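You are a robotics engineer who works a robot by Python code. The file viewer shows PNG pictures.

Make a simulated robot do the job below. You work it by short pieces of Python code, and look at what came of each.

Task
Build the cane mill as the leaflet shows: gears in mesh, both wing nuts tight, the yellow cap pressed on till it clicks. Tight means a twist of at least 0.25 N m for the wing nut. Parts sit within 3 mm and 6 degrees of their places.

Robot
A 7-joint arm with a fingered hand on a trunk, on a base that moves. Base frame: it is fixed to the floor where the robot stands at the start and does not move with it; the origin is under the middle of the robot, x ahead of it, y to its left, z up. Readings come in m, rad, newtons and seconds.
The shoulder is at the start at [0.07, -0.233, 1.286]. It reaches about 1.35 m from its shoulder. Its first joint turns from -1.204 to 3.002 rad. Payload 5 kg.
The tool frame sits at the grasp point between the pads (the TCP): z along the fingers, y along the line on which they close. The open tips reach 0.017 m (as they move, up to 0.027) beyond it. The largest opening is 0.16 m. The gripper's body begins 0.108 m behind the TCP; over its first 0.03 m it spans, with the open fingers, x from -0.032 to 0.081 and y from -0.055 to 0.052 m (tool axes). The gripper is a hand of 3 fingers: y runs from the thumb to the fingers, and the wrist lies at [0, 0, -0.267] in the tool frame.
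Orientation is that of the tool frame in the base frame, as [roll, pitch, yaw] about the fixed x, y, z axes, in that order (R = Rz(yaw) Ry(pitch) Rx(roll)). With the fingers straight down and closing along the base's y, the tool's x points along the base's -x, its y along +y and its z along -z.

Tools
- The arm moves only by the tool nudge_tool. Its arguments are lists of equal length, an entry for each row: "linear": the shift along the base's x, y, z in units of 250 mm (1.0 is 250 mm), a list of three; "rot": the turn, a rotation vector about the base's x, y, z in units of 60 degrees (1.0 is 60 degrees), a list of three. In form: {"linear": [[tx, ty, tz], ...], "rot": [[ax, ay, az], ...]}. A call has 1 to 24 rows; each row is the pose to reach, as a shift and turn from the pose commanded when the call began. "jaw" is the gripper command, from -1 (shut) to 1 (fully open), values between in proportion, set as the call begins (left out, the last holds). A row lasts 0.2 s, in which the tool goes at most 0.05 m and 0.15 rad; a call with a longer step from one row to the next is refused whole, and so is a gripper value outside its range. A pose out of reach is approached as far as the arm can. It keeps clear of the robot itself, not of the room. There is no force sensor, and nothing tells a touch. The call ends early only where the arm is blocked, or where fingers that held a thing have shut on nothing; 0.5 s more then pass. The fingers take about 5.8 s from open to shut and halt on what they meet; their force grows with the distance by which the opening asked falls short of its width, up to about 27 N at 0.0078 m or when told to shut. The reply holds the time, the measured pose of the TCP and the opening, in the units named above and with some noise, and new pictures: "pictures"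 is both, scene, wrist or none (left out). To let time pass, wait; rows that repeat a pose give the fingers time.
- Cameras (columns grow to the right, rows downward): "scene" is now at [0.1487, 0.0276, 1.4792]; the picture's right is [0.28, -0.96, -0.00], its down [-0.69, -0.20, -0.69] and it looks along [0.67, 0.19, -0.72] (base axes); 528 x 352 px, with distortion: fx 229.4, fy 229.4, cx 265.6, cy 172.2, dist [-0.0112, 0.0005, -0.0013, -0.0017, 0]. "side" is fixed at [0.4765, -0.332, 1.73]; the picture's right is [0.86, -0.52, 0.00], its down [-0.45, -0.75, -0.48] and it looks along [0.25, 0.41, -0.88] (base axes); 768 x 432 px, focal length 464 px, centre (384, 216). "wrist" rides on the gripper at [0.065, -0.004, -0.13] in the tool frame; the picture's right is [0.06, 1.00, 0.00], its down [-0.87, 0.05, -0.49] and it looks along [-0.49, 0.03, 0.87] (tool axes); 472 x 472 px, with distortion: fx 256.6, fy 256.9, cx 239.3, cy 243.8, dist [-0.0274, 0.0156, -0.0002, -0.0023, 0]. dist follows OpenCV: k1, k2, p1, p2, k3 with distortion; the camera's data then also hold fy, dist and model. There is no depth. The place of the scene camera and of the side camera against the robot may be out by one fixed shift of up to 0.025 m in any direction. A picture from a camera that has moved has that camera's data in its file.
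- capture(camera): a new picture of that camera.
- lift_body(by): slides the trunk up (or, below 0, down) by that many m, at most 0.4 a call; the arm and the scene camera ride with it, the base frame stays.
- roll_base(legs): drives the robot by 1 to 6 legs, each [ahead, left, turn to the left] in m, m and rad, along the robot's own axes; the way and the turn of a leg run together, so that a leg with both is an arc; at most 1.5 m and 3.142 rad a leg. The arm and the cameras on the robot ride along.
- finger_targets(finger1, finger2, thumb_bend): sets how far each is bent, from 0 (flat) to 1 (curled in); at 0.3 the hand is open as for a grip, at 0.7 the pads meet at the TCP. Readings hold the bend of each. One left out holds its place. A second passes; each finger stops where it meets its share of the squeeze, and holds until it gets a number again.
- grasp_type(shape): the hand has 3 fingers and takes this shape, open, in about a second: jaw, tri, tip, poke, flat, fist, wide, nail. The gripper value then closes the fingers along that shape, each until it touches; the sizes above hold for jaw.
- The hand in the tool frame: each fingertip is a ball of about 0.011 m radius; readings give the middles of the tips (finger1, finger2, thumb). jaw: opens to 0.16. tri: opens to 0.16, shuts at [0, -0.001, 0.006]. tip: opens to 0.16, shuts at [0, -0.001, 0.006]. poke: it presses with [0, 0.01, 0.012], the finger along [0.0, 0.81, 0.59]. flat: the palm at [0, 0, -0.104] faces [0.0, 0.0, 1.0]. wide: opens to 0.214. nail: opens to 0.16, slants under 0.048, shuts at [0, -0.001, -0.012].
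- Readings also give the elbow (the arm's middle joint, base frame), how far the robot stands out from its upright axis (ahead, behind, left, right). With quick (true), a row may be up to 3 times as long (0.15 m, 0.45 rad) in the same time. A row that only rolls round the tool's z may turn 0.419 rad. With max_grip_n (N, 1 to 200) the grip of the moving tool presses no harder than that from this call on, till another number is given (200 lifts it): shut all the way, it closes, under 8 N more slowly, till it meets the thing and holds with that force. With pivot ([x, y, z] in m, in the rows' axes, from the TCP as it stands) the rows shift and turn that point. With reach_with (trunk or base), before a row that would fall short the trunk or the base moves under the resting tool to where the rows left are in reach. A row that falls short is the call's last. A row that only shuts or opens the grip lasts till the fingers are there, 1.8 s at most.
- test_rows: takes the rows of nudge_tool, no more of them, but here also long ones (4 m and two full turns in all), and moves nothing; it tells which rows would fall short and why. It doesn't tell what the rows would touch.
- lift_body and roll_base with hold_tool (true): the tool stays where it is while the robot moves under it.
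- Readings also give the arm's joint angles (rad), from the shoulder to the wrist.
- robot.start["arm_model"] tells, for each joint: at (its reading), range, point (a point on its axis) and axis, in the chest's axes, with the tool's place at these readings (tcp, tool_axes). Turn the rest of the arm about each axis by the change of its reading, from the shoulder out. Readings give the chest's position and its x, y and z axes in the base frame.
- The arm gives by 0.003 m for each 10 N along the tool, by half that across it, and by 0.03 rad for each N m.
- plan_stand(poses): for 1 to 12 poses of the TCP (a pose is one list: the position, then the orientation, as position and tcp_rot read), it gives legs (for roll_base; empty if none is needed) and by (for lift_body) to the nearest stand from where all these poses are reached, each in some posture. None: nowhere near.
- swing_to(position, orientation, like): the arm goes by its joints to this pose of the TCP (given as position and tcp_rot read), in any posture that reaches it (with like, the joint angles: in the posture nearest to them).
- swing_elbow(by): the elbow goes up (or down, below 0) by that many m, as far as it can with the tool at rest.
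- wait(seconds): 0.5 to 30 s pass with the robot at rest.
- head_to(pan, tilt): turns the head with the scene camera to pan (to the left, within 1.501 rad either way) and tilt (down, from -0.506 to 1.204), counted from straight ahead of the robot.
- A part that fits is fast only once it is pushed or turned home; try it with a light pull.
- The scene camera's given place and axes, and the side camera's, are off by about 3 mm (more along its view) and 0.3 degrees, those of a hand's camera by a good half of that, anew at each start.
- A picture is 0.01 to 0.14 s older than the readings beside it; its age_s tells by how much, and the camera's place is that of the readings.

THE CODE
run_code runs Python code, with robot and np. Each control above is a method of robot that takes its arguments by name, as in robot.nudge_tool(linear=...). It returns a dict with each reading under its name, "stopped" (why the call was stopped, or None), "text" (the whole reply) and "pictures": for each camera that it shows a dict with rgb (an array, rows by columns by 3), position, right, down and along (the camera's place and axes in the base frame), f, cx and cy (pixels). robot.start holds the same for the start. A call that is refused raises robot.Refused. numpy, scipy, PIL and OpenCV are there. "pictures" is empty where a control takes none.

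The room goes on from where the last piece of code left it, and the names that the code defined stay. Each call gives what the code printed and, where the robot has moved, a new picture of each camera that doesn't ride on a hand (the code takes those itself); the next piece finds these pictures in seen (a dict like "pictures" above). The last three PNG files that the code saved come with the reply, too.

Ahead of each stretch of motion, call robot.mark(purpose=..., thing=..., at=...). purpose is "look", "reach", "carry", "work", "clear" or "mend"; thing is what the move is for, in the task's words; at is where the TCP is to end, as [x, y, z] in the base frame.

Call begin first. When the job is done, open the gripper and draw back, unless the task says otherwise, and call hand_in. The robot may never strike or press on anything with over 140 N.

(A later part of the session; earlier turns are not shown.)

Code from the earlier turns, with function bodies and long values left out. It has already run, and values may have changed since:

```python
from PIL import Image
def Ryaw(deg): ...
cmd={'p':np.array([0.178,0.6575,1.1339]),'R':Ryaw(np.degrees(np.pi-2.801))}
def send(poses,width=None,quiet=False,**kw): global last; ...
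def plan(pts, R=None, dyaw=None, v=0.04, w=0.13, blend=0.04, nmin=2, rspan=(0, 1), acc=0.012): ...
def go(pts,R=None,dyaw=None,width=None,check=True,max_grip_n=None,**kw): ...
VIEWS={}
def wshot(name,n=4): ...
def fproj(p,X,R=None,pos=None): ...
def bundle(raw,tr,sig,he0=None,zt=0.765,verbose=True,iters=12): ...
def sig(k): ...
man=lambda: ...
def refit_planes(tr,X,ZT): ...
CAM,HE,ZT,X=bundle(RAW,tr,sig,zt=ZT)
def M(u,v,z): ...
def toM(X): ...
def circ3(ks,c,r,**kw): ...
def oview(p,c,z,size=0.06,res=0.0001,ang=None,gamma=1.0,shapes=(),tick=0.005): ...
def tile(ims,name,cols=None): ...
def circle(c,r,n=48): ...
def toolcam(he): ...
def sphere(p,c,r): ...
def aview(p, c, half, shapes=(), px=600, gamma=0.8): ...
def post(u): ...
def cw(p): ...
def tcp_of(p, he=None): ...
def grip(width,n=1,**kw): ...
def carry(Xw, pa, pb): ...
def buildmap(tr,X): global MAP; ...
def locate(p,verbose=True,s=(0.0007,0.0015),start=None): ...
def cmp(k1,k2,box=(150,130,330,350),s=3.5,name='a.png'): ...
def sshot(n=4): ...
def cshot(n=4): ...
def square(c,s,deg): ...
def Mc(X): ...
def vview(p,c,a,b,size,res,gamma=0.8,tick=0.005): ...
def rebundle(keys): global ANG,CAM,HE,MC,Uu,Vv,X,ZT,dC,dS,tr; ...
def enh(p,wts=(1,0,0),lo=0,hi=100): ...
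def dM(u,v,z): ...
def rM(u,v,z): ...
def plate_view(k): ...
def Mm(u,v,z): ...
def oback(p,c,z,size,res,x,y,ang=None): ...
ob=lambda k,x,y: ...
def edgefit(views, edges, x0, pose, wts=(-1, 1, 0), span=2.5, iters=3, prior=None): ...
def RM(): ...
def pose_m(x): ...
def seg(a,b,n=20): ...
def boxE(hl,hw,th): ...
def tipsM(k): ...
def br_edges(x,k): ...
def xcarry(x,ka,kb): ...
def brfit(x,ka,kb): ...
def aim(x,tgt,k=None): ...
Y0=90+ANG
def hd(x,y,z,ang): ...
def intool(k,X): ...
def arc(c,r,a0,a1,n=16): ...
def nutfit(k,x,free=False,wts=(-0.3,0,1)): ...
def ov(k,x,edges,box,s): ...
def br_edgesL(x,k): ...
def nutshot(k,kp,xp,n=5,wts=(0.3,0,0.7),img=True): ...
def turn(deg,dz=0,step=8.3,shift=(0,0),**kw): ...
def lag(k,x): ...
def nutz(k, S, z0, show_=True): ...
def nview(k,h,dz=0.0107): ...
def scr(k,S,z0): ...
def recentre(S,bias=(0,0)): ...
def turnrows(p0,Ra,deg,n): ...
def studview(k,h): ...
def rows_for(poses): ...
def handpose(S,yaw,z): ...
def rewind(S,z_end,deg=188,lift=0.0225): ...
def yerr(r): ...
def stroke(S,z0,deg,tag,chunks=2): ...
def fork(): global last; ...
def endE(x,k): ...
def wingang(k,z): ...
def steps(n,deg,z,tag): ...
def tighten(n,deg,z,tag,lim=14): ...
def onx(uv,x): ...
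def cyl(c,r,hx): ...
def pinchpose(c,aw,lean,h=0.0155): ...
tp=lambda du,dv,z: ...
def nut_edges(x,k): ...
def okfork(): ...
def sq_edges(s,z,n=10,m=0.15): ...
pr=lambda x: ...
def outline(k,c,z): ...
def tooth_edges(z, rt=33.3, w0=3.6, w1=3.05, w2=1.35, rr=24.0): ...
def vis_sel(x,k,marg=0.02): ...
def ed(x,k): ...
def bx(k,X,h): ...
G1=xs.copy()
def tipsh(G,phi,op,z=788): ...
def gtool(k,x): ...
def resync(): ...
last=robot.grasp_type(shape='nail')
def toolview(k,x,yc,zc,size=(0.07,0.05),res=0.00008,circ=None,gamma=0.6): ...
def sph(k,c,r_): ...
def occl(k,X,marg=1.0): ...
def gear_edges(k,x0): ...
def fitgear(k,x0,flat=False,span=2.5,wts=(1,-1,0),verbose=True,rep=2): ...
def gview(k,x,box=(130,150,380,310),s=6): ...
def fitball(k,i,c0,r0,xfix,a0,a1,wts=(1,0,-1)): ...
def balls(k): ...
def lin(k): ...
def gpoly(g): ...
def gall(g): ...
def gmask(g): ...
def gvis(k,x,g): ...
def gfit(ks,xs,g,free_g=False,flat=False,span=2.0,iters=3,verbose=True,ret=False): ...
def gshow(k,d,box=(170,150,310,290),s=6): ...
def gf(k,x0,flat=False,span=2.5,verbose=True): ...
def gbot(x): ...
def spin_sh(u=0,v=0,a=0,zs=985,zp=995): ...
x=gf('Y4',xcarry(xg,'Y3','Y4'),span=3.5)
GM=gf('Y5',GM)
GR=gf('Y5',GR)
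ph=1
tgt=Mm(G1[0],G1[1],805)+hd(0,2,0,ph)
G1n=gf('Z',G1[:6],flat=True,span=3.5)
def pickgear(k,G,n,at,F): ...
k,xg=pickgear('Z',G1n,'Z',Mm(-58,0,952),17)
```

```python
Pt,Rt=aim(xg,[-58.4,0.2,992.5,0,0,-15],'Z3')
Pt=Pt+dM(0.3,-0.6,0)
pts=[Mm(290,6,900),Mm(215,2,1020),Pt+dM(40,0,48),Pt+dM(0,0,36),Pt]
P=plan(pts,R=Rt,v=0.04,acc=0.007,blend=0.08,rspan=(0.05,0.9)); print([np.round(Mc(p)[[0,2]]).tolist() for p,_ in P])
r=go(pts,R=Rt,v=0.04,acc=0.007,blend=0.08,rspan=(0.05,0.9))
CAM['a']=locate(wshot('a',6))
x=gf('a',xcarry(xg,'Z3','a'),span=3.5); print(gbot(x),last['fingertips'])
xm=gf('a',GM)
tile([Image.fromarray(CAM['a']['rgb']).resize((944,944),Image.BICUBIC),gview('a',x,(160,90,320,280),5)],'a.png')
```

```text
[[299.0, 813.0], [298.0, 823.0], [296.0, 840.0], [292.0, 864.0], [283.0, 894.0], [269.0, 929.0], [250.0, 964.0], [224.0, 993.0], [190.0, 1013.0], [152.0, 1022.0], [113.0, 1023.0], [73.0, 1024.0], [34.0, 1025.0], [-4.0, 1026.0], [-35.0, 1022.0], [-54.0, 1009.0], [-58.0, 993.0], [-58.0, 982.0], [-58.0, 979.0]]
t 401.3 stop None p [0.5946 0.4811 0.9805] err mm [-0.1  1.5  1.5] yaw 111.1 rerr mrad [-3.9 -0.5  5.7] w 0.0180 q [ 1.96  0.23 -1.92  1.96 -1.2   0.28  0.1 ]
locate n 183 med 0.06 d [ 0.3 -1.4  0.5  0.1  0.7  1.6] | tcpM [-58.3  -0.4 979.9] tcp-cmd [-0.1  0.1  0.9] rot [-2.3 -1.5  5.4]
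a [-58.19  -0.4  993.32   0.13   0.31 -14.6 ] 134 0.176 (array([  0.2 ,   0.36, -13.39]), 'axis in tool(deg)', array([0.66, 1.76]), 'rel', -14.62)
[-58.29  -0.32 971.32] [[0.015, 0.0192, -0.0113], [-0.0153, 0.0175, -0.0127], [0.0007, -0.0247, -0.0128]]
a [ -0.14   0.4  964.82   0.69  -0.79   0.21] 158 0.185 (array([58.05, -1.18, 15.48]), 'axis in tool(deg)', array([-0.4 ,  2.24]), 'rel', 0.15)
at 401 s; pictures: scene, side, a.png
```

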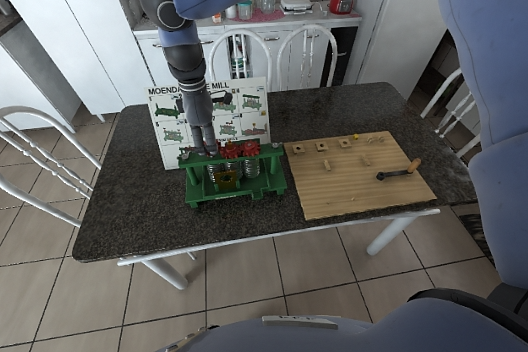

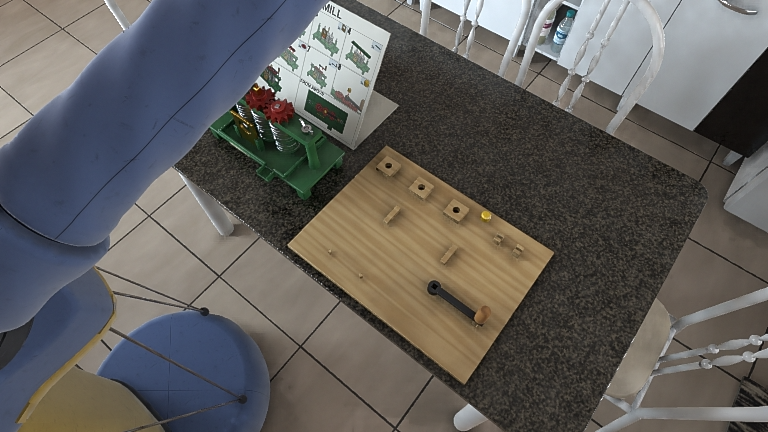

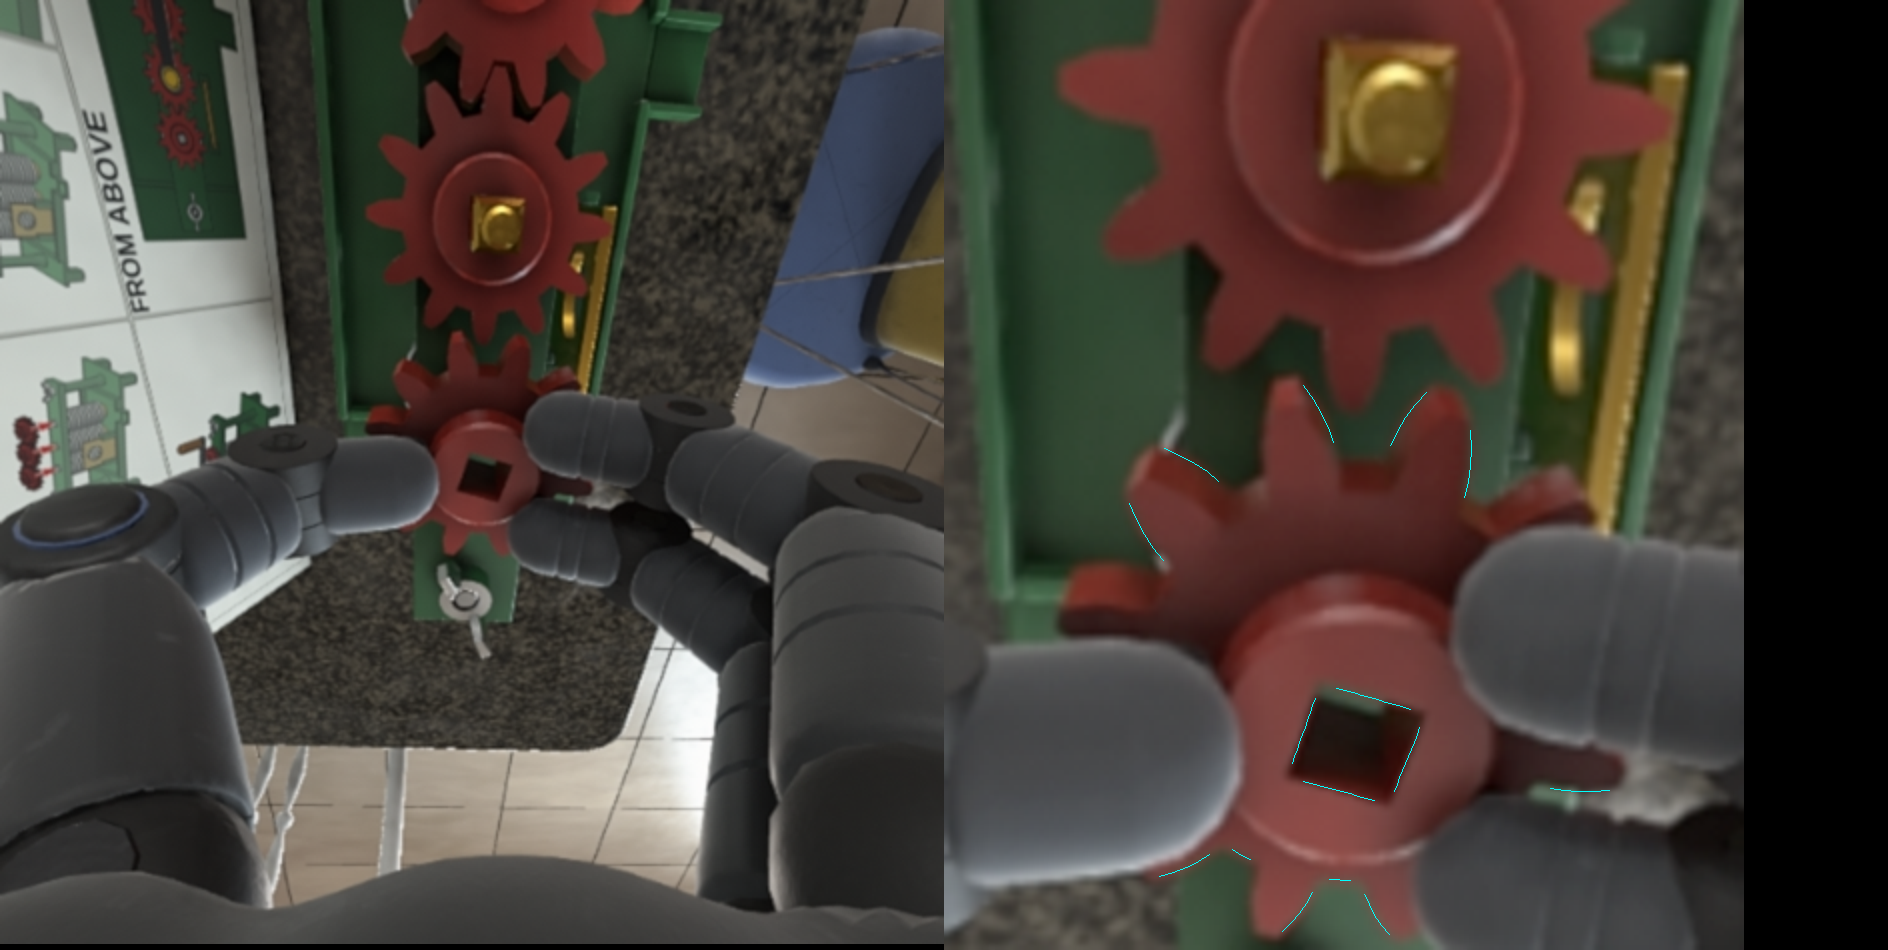

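```python
xg=x.copy()
r=go([cmd['p']+dM(0,0.4,-13)],v=0.005,acc=0.002)
CAM['a1']=locate(wshot('a1',6))
x=gf('a1',xcarry(xg,'a','a1')); print(gbot(x),last['fingertips']); k='a1'
if last['position'][2]-cmd['p'][2]<0.002 and gbot(x)[2]<960:
    xg=x.copy()
    r=go([cmd['p']+dM(0.5*(-58.3-x[0]),0.5*(0.2-x[1]),962.3-x[2])],v=0.006,acc=0.002)
    CAM['a2']=locate(wshot('a2',6))
    x=gf('a2',xcarry(xg,'a1','a2')); print(gbot(x),last['fingertips']); k='a2'; xm=gf(k,GM)
tile([Image.fromarray(CAM[k]['rgb']).resize((944,944),Image.BICUBIC),gview(k,x,(160,90,320,280),5)],'a.png')
```

```text
t 402.4 stop None p [0.594  0.4799 0.966 ] err mm [-1.1  0.2  0. ] yaw 111.1 rerr mrad [-1.1  0.5  5.7] w 0.0180 q [ 1.95  0.23 -1.93  1.95 -1.19  0.26  0.1 ]
locate n 172 med 0.05 d [ 1.1 -0.3  0.8  0.9  1.6 -0.6] | tcpM [-58.4  -0.1 966.6] tcp-cmd [-0.2  0.2  0.6] rot [-1.8 -1.2  5.3]
a1 [-58.39  -0.11 979.83  -0.03   0.15 -14.47] 129 0.202 (array([  0.12,   0.33, -13.26]), 'axis in tool(deg)', array([0.52, 1.56]), 'rel', -14.49)
[-58.45  -0.11 957.83] [[0.015, 0.0192, -0.0113], [-0.0153, 0.0175, -0.0127], [0.0007, -0.0247, -0.0128]]
t 403.7 stop None p [0.5949 0.4805 0.9516] err mm [-0.3  0.8  3.1] yaw 111.2 rerr mrad [-0.9 -2.6  7.7] w 0.0182 q [ 1.93  0.22 -1.94  1.95 -1.18  0.24  0.1 ]
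locate n 159 med 0.05 d [ 1.  -0.5  1.1  0.   1.1  0.5] | tcpM [-58.4   0.7 952. ] tcp-cmd [0.4 0.4 3.5] rot [-0.6 -2.8  5.5]
a2 [-58.41   0.67 965.41   0.09  -0.09 -14.47] 97 0.213 (array([  0.09,   0.37, -13.45]), 'axis in tool(deg)', array([0.22, 1.52]), 'rel', -14.51)
[-58.36   0.69 943.41] [[0.015, 0.0192, -0.0113], [-0.0153, 0.0175, -0.0127], [0.0007, -0.0247, -0.0128]]
a2 [ -0.32   0.64 965.14  -0.58  -1.28   0.22] 161 0.259 (array([ 58.18,   0.43, -12.85]), 'axis in tool(deg)', array([-0.96,  0.87]), 'rel', 0.15)
at 404 s; pictures: scene, side, a.png
```

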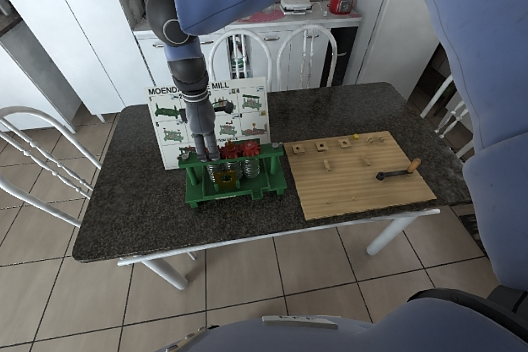

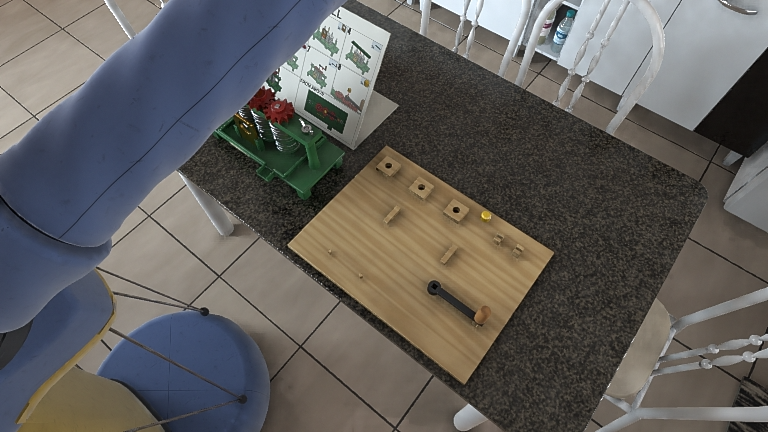

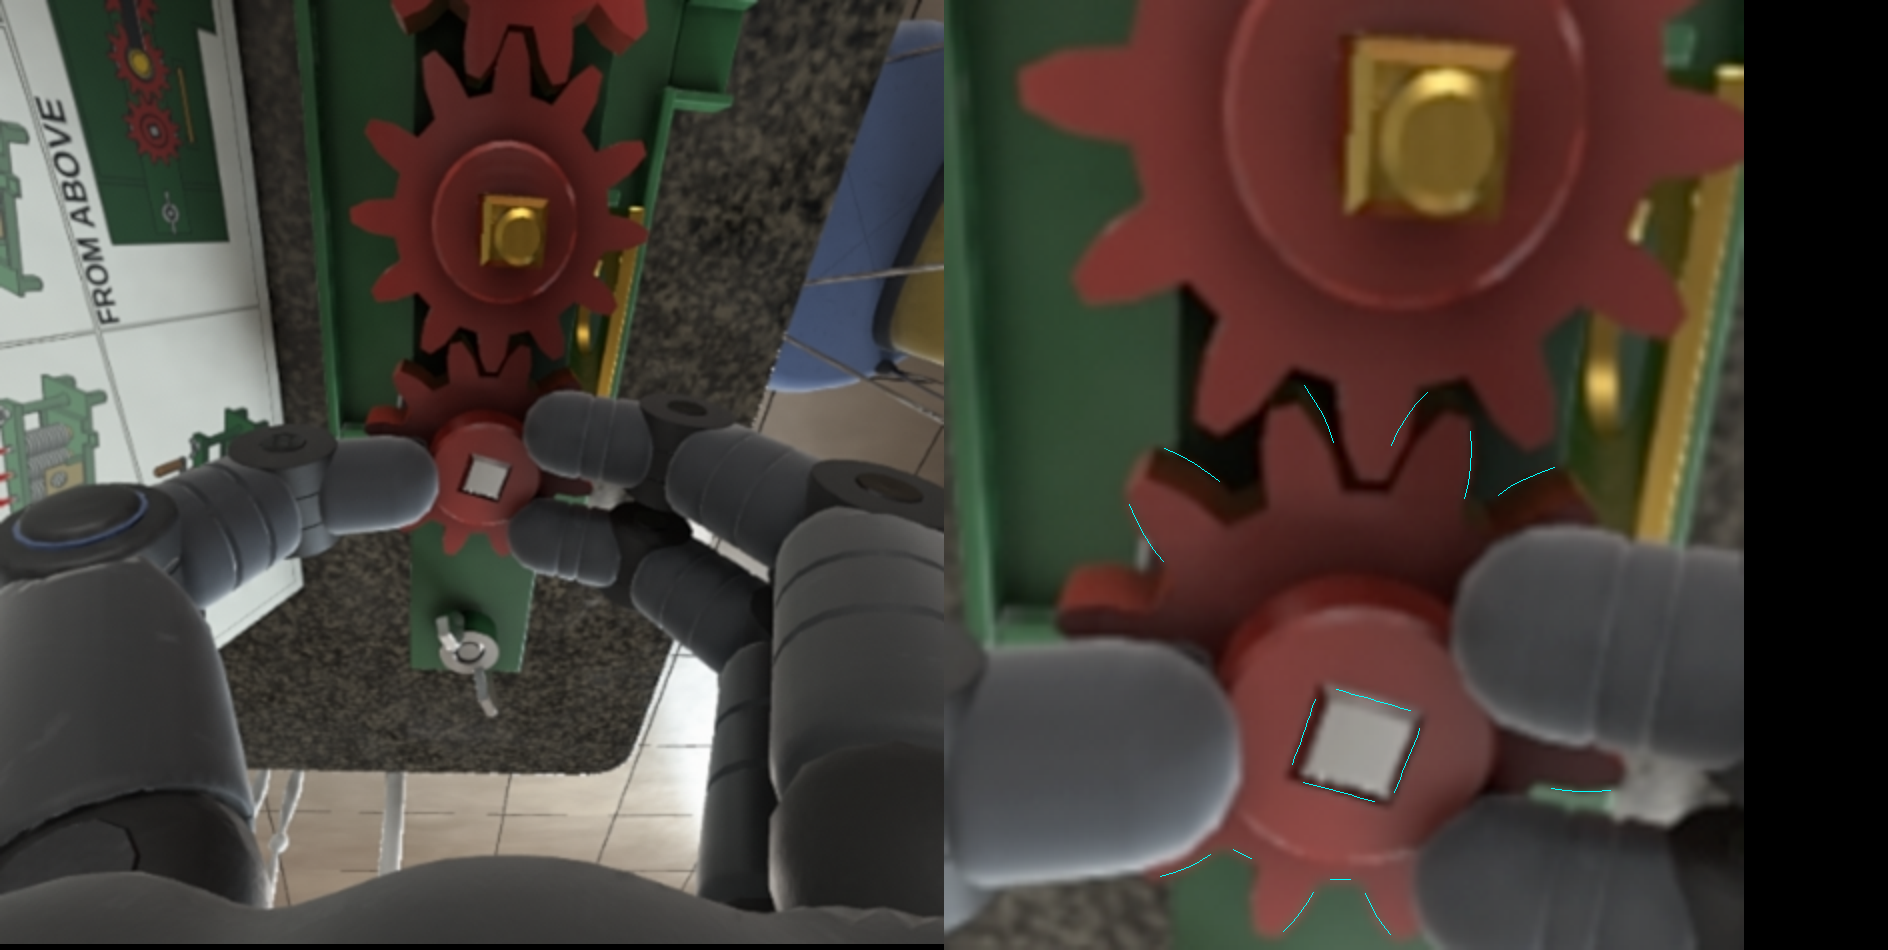

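```python
GL=x.copy()
ims=[aview(CAM[k],Mm(u,-66,z),h,px=620,gamma=0.55) for k,u,z,h in [('U',610,795,0.06),('V0',560,785,0.05),('R',640,805,0.05),('R1',640,805,0.05),('V8',560,785,0.05),('K',610,795,0.08)]]
tile(ims,'a.png',3)
tile([aview(CAM['S0'],Mm(590,-66,800),0.09,px=800,gamma=0.6),aview(CAM['C0'],Mm(590,-66,800),0.09,px=800,gamma=0.6)],'b.png')
```

```text
at 404 s; pictures: a.png, b.png
```

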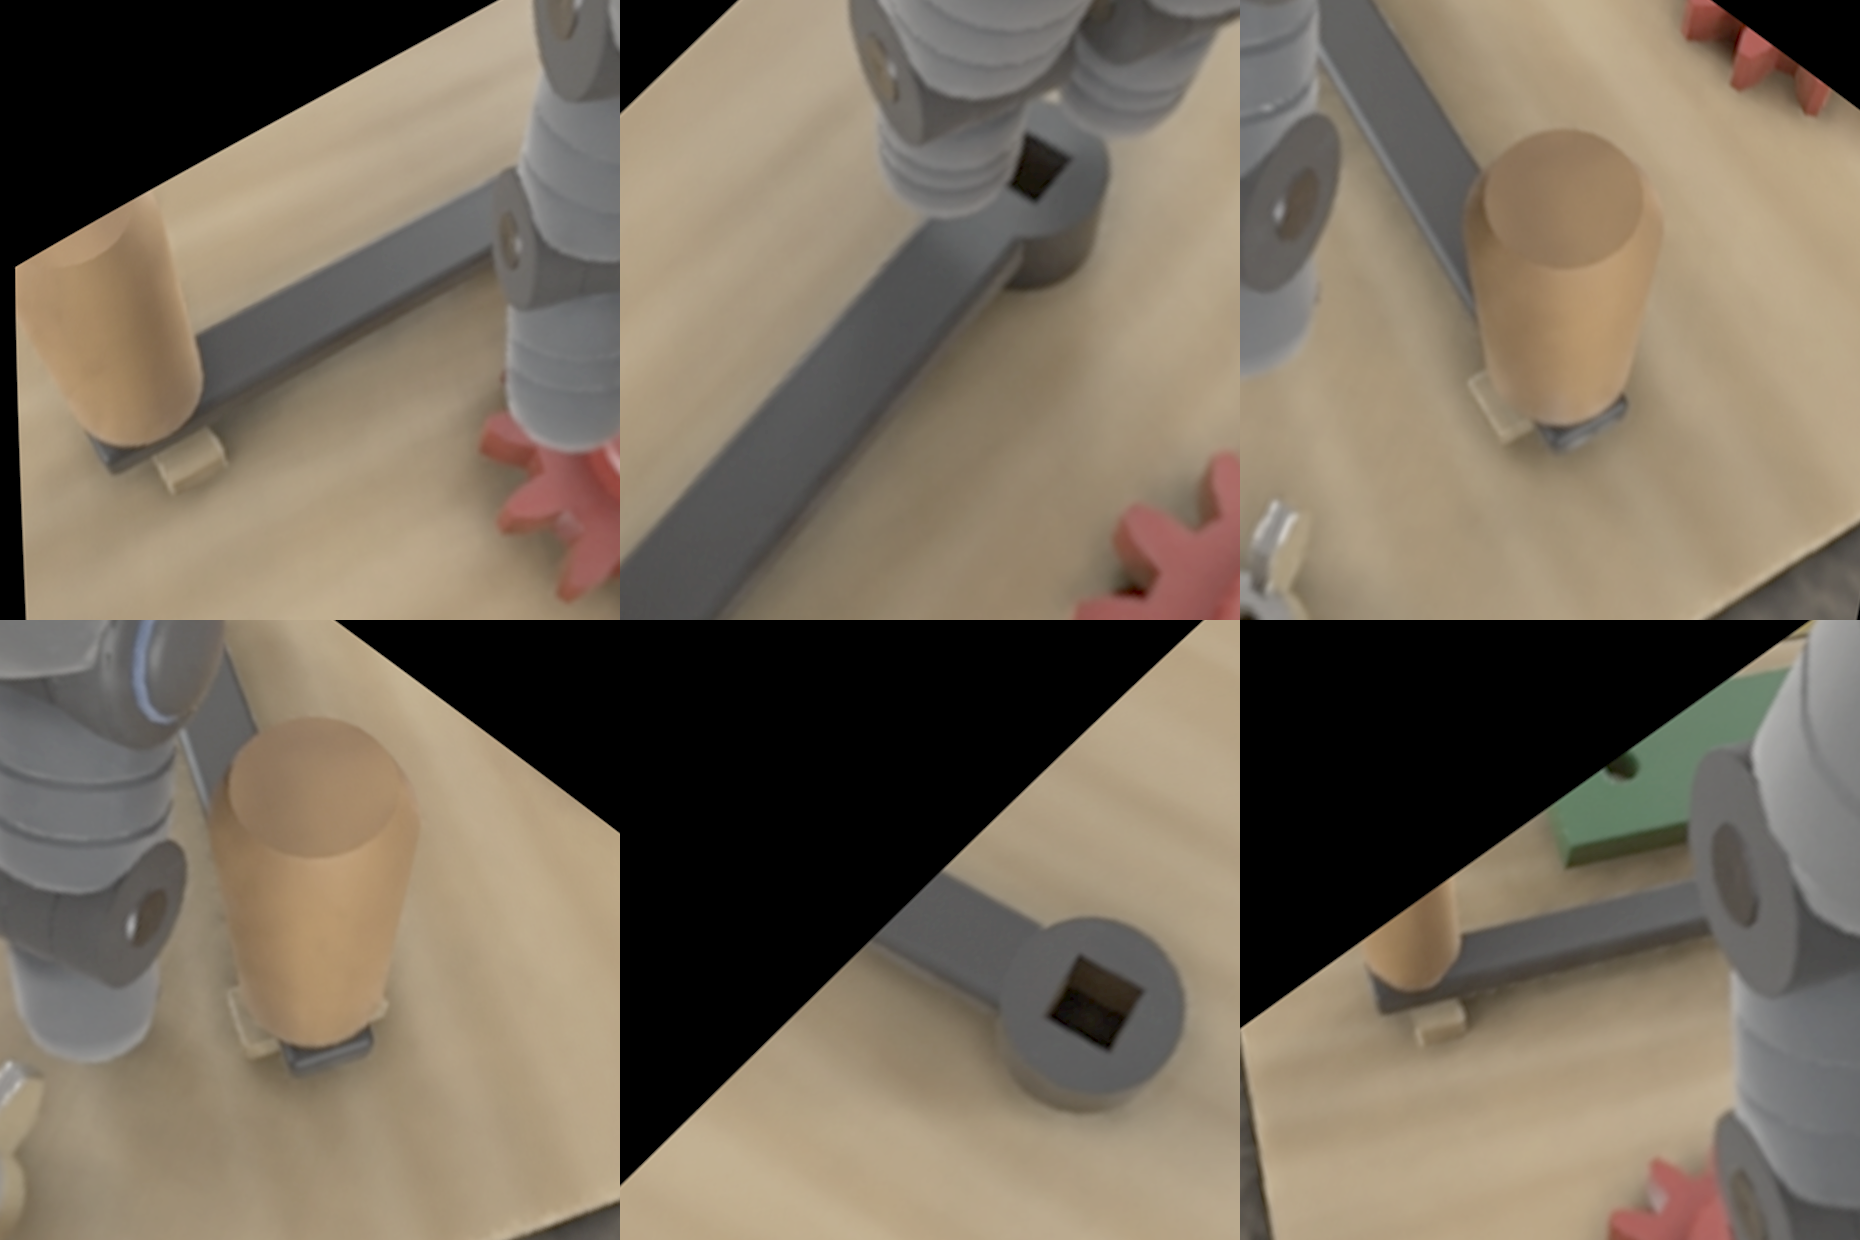

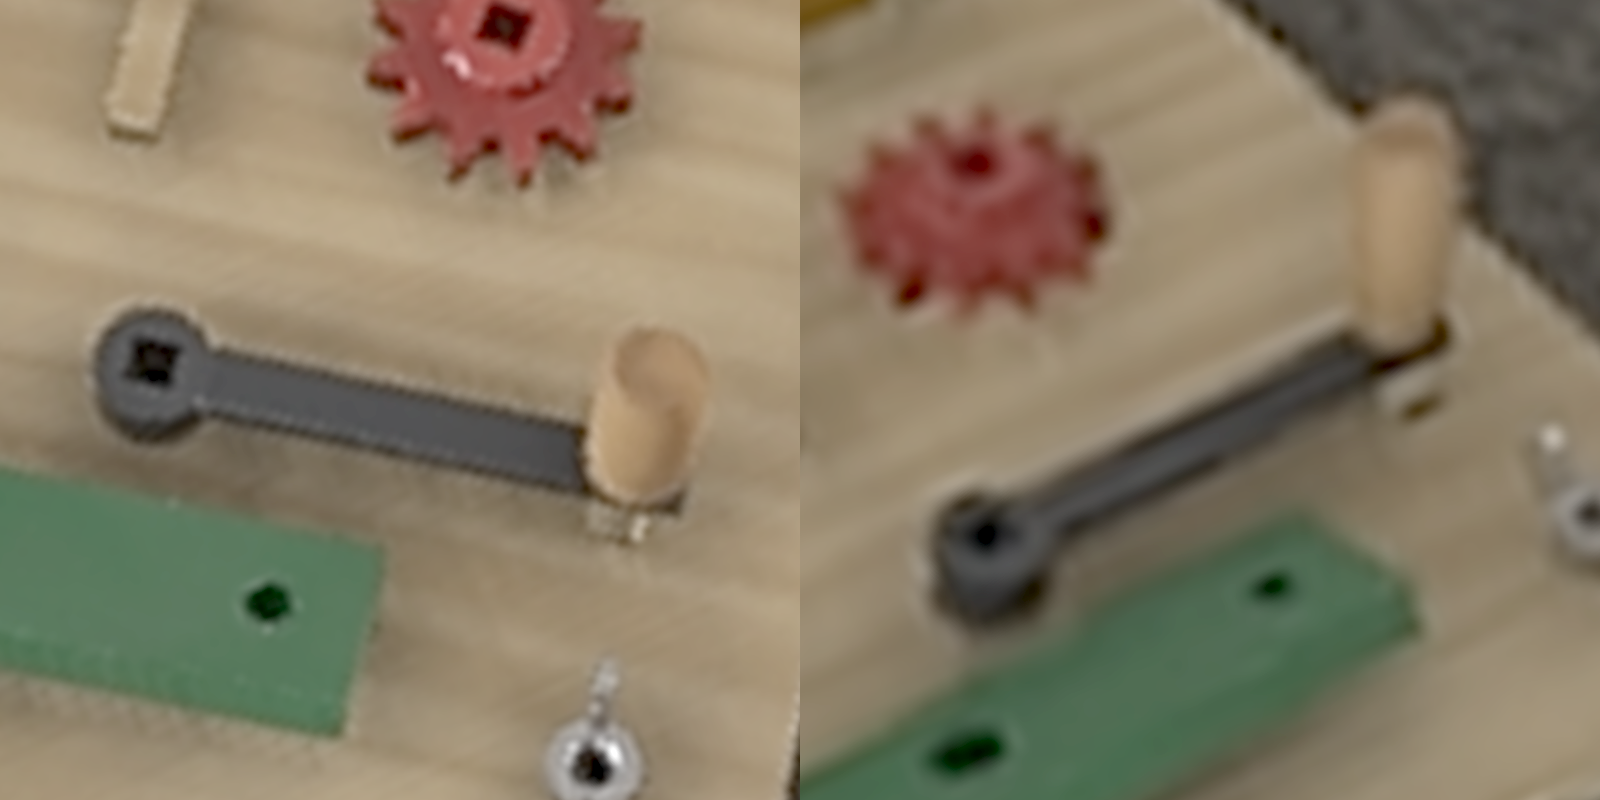

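```python
def inimg(k,X): uv=fproj(CAM[k],X); return (uv.min()>3)&(uv.max()<468)
def cr_edges(k,x,g):
    # g: hole, hub r, hub h, arm half width, arm top (below hub top), arm bottom
    R,t=pose_m(np.array(x[:6])); cp=np.linalg.solve(R,CAM[k]['position']-t); az=np.degrees(np.arctan2(cp[1],cp[0])); s=1 if cp[1]>0 else -1
    E=sq_edges(g[0],0,8,0.2)
    for a in range(0,360,20):
        d=abs((a-az+180)%360-180)
        if min(a,360-a)<55: continue
        if d>100: E.append(arc([0,0,0],g[1],a-8,a+8,4))
        elif d<70 and min(a,360-a)>70: E.append(arc([0,0,-g[2]],g[1],a-8,a+8,4))
    for u in range(20,95,10):
        if abs(cp[1])>15: E+=[seg([u,-s*g[3],-g[4]],[u+8,-s*g[3],-g[4]],4),seg([u,s*g[3],-g[5]],[u+8,s*g[3],-g[5]],4)]
        else: E+=[seg([u,q*g[3],-g[4]],[u+8,q*g[3],-g[4]],4) for q in (1,-1)]
    return E
CG=np.array([11.9,14,18,8,1,8.])
xc0=np.array([531.8,-65.3,792.5,0,0,-1.])
ks=['V8','V0','M','U','U2','V']
SELc={}
for k in ks:
    R,t=pose_m(xc0); SELc[k]=[j for j,E in enumerate(cr_edges(k,xc0,CG)) if inimg(k,E@R.T+t) and not occl(k,E@R.T+t,4).any()]
CAM['V8']=locate(VIEWS['V8']); CAM['V0']=locate(VIEWS['V0'])
def edc(x,k): E=cr_edges(k,xc0,x[6:]); return [E[j] for j in SELc[k]]
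xc,e,n=edgefit(ks,edc,np.r_[xc0,CG],pose_m,wts=(1,0,0),prior=lambda x:np.r_[x[3]*100,x[4]*100,(x[6:]-CG)*0.1],span=3); print(np.round(xc,2),e,n)
def crsh(x,g):
    R,t=pose_m(np.array(x[:6])); f=lambda E:np.array(E)@R.T+t
    return [f(arc([0,0,0],g[1],0,360,49)),f(arc([0,0,-g[2]],g[1],0,360,49))]+[f(seg([12,q*g[3],-z],[124,q*g[3],-z])) for q in (1,-1) for z in (g[4],g[5])]+[f(E) for E in sq_edges(g[0],0,2,0)]
tile([aview(CAM[k],Mm(u,-66,z),h,px=620,gamma=0.55,shapes=crsh(xc,xc[6:])) for k,u,z,h in [('U',630,790,0.04),('V0',545,785,0.03),('R1',645,790,0.03),('M',535,785,0.03),('V8',540,785,0.03),('K',630,790,0.04)]],'a.png',3)
capc=Mm(526.7,151.2,783)
tile([aview(CAM[k],capc,0.022,px=450,gamma=0.7) for k in ['H','U','V','V0','V1','V5','V8','X']],'b.png',4)
```

```text
locate n 13 med 0.08 d [ 0.3 -1.   0.4  0.3 -1.3 -0.4] | tcpM [470.1   0.8 838. ] tcp-cmd [ 0.5  1.1 -0. ] rot [-2.2 -5.8 -0.1]
locate n 17 med 0.08 d [-0.5  0.2 -0.4 -1.2  0.5  1.3] | tcpM [575.3  11.1 818.3] tcp-cmd [ 0.5 -0.8  0.1] rot [-1.1  0.3  0.2]
[532.42 -66.39 791.21   0.     0.    -1.12  11.5   14.01  19.07   8.01   1.84   6.88] 0.27843355845421003 382
at 404 s; pictures: a.png, b.png
```

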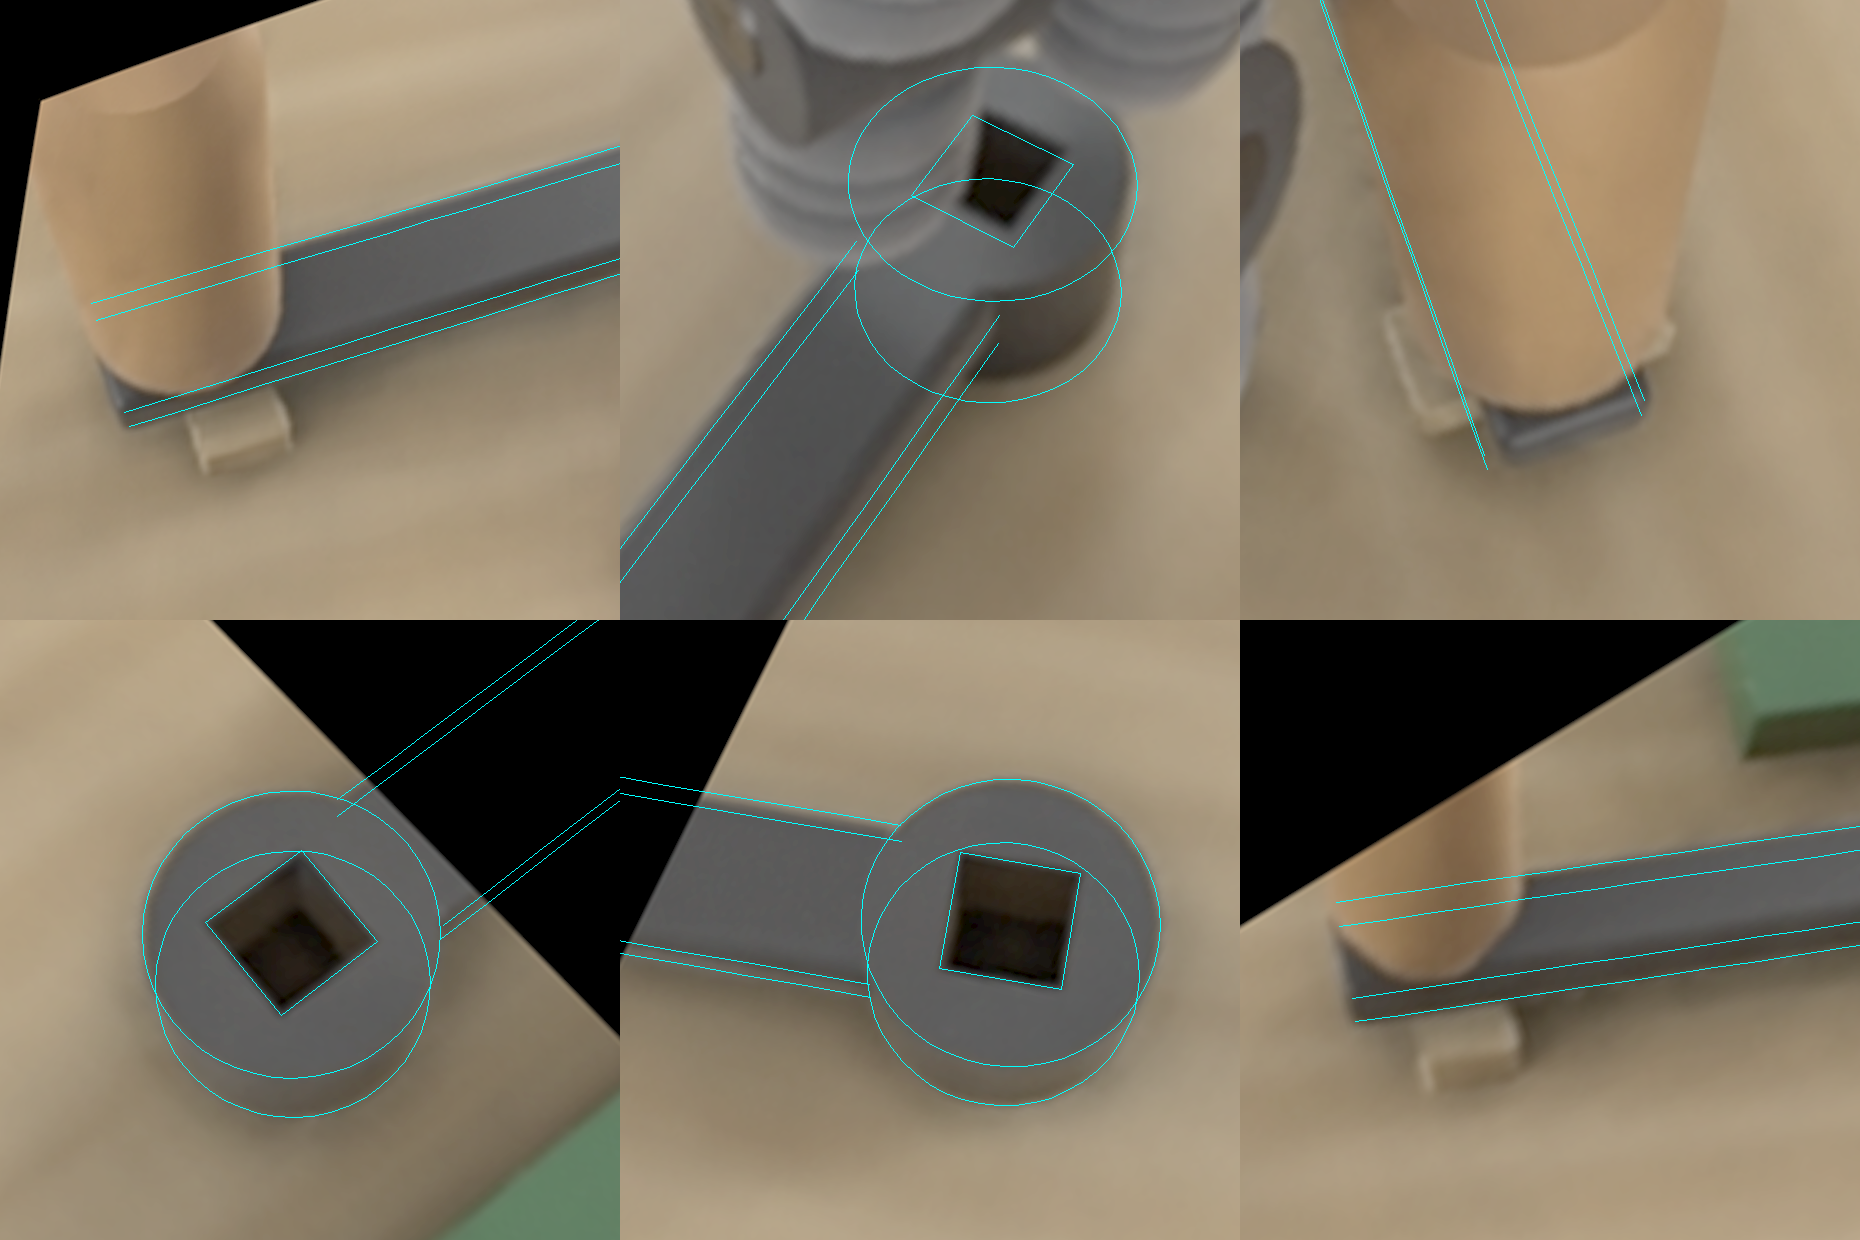

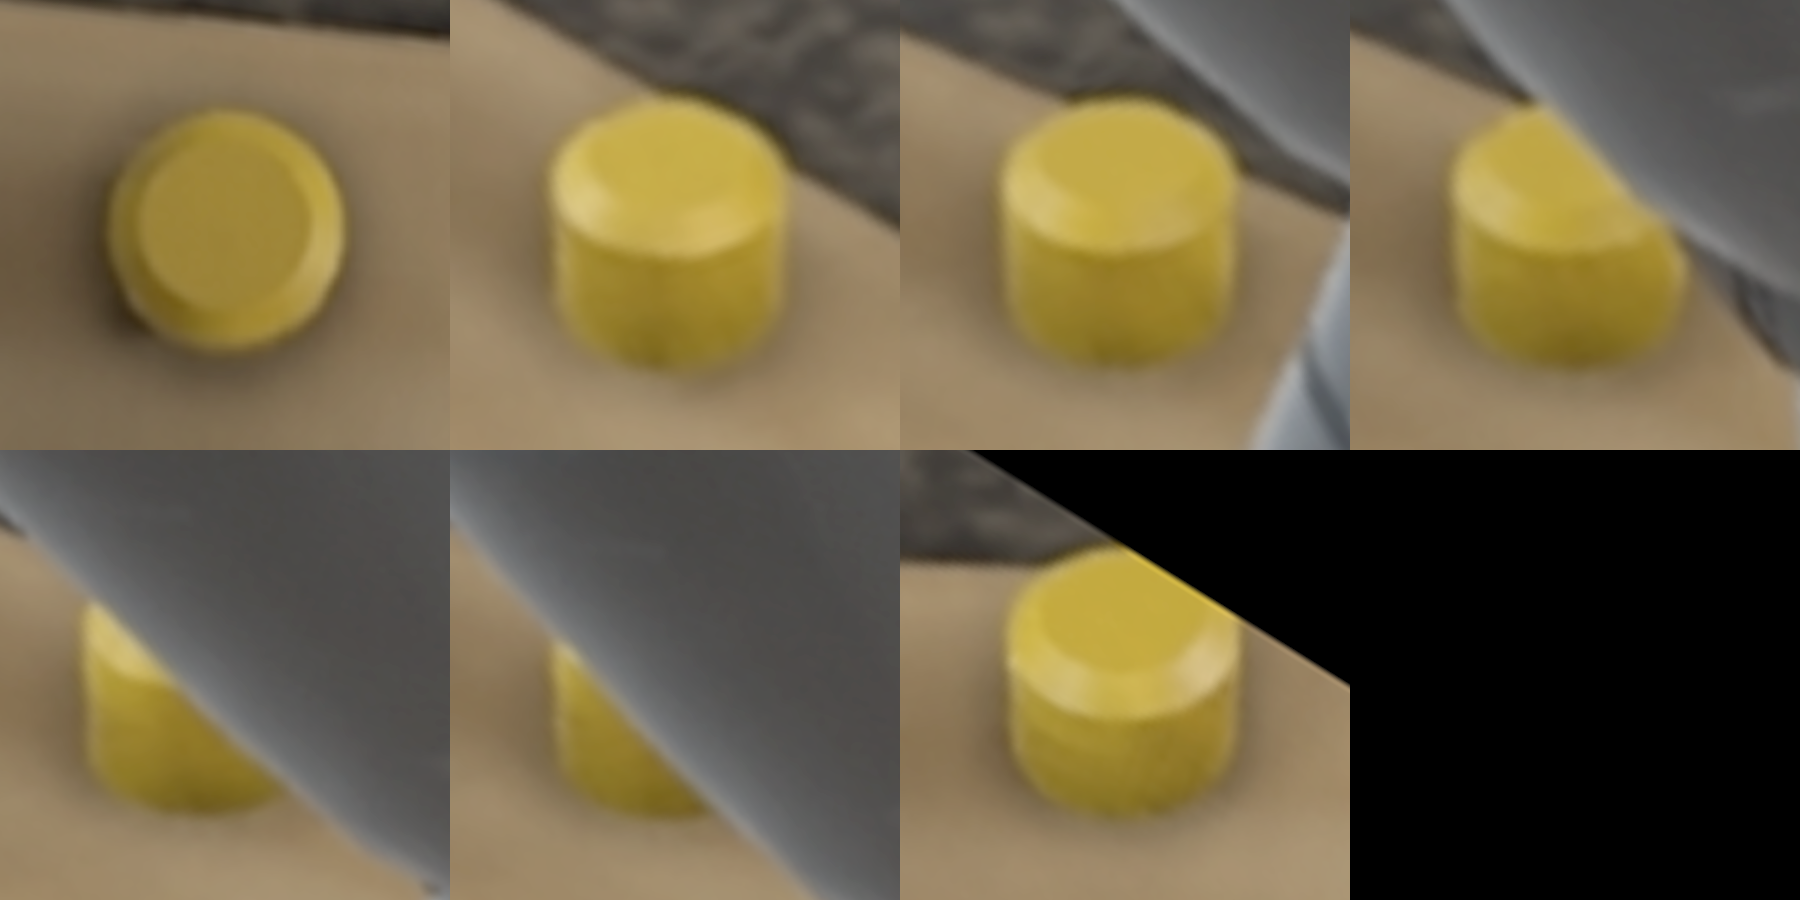

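```python
XC=xc.copy()
robot.mark(purpose="clear",thing="gear",at=[float(v) for v in cmd['p']+dM(0,0,58)])
r=send([(cmd['p']+dM(0,0,z),cmd['R'].copy()) for z in (3.5,5.5,9,21,40,58)],width=0.033)
CAM['a3']=locate(wshot('a3',6)); GL=gf('a3',GL); GM=gf('a3',GM); GR=gf('a3',GR)
ph=XC[5]
gp=Mm(XC[0],XC[1],0)+hd(62,0,0,ph)
robot.mark(purpose="reach",thing="crank",at=[float(v) for v in gp+dM(0,0,772)])
tgt=gp+dM(0,0,802)
r=go([Mm(10,0,1022),Mm(230,-15,1000),tgt+dM(-35,2,70),tgt],R=Ryaw(Y0+ph),v=0.048,blend=0.08,acc=0.010,rspan=(0.1,0.85))
CAM['b']=locate(wshot('b',6)); print(last['fingertips'])
tile([Image.fromarray(CAM[k]['rgb']).resize((944,944),Image.BICUBIC) for k in ['a3','b']],'a.png')
tile([aview(CAM['b'],Mm(545,-66,788),0.035,px=800,gamma=0.55,shapes=crsh(XC,XC[6:]))],'b.png')
```

```text
t 405.4 stop None p [0.595  0.4795 1.0062] err mm [-0.2 -0.2 -0.3] yaw 111.2 rerr mrad [-0.9 -2.6  7.7] w 0.0312 q [ 2.    0.24 -1.91  1.95 -1.21  0.32  0.1 ]
locate n 197 med 0.06 d [-0.3 -0.3  0.5  2.4  0.7 -1.1] | tcpM [ -58.     0.6 1006.3] tcp-cmd [ 0.4 -0.  -0.2] rot [-0.4 -1.7  5.4]
a3 [-58.43   0.63 964.16  -0.01   0.44 -14.3 ] 192 0.217 (array([-0.66, -1.15, 42.13]), 'axis in tool(deg)', array([0.72, 1.61]), 'rel', -14.32)
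a3 [ -0.33   0.81 964.47  -1.38  -1.92   0.31] 159 0.191 (array([57.43, -1.29, 42.12]), 'axis in tool(deg)', array([-1.63,  0.14]), 'rel', 0.22)
a3 [ 58.12  -0.16 964.98   0.38  -0.24  15.22] 77 0.183 (array([115.88,  -0.26,  41.93]), 'axis in tool(deg)', array([0.16, 1.93]), 'rel', 15.17)
t 409.8 stop None p [ 0.7668 -0.1532  0.8003] err mm [ 0.9  0.5 -1.7] yaw 109.8 rerr mrad [ 1.8 -2.1 -1.4] w 0.0312 q [ 1.87  1.33 -2.2   1.93 -1.23 -0.06 -1.01]
locate: few points 0
[[0.0148, 0.0278, -0.0111], [-0.015, 0.0269, -0.0108], [0.0006, -0.0286, -0.013]]
at 410 s; pictures: scene, side, a.png, b.png
```

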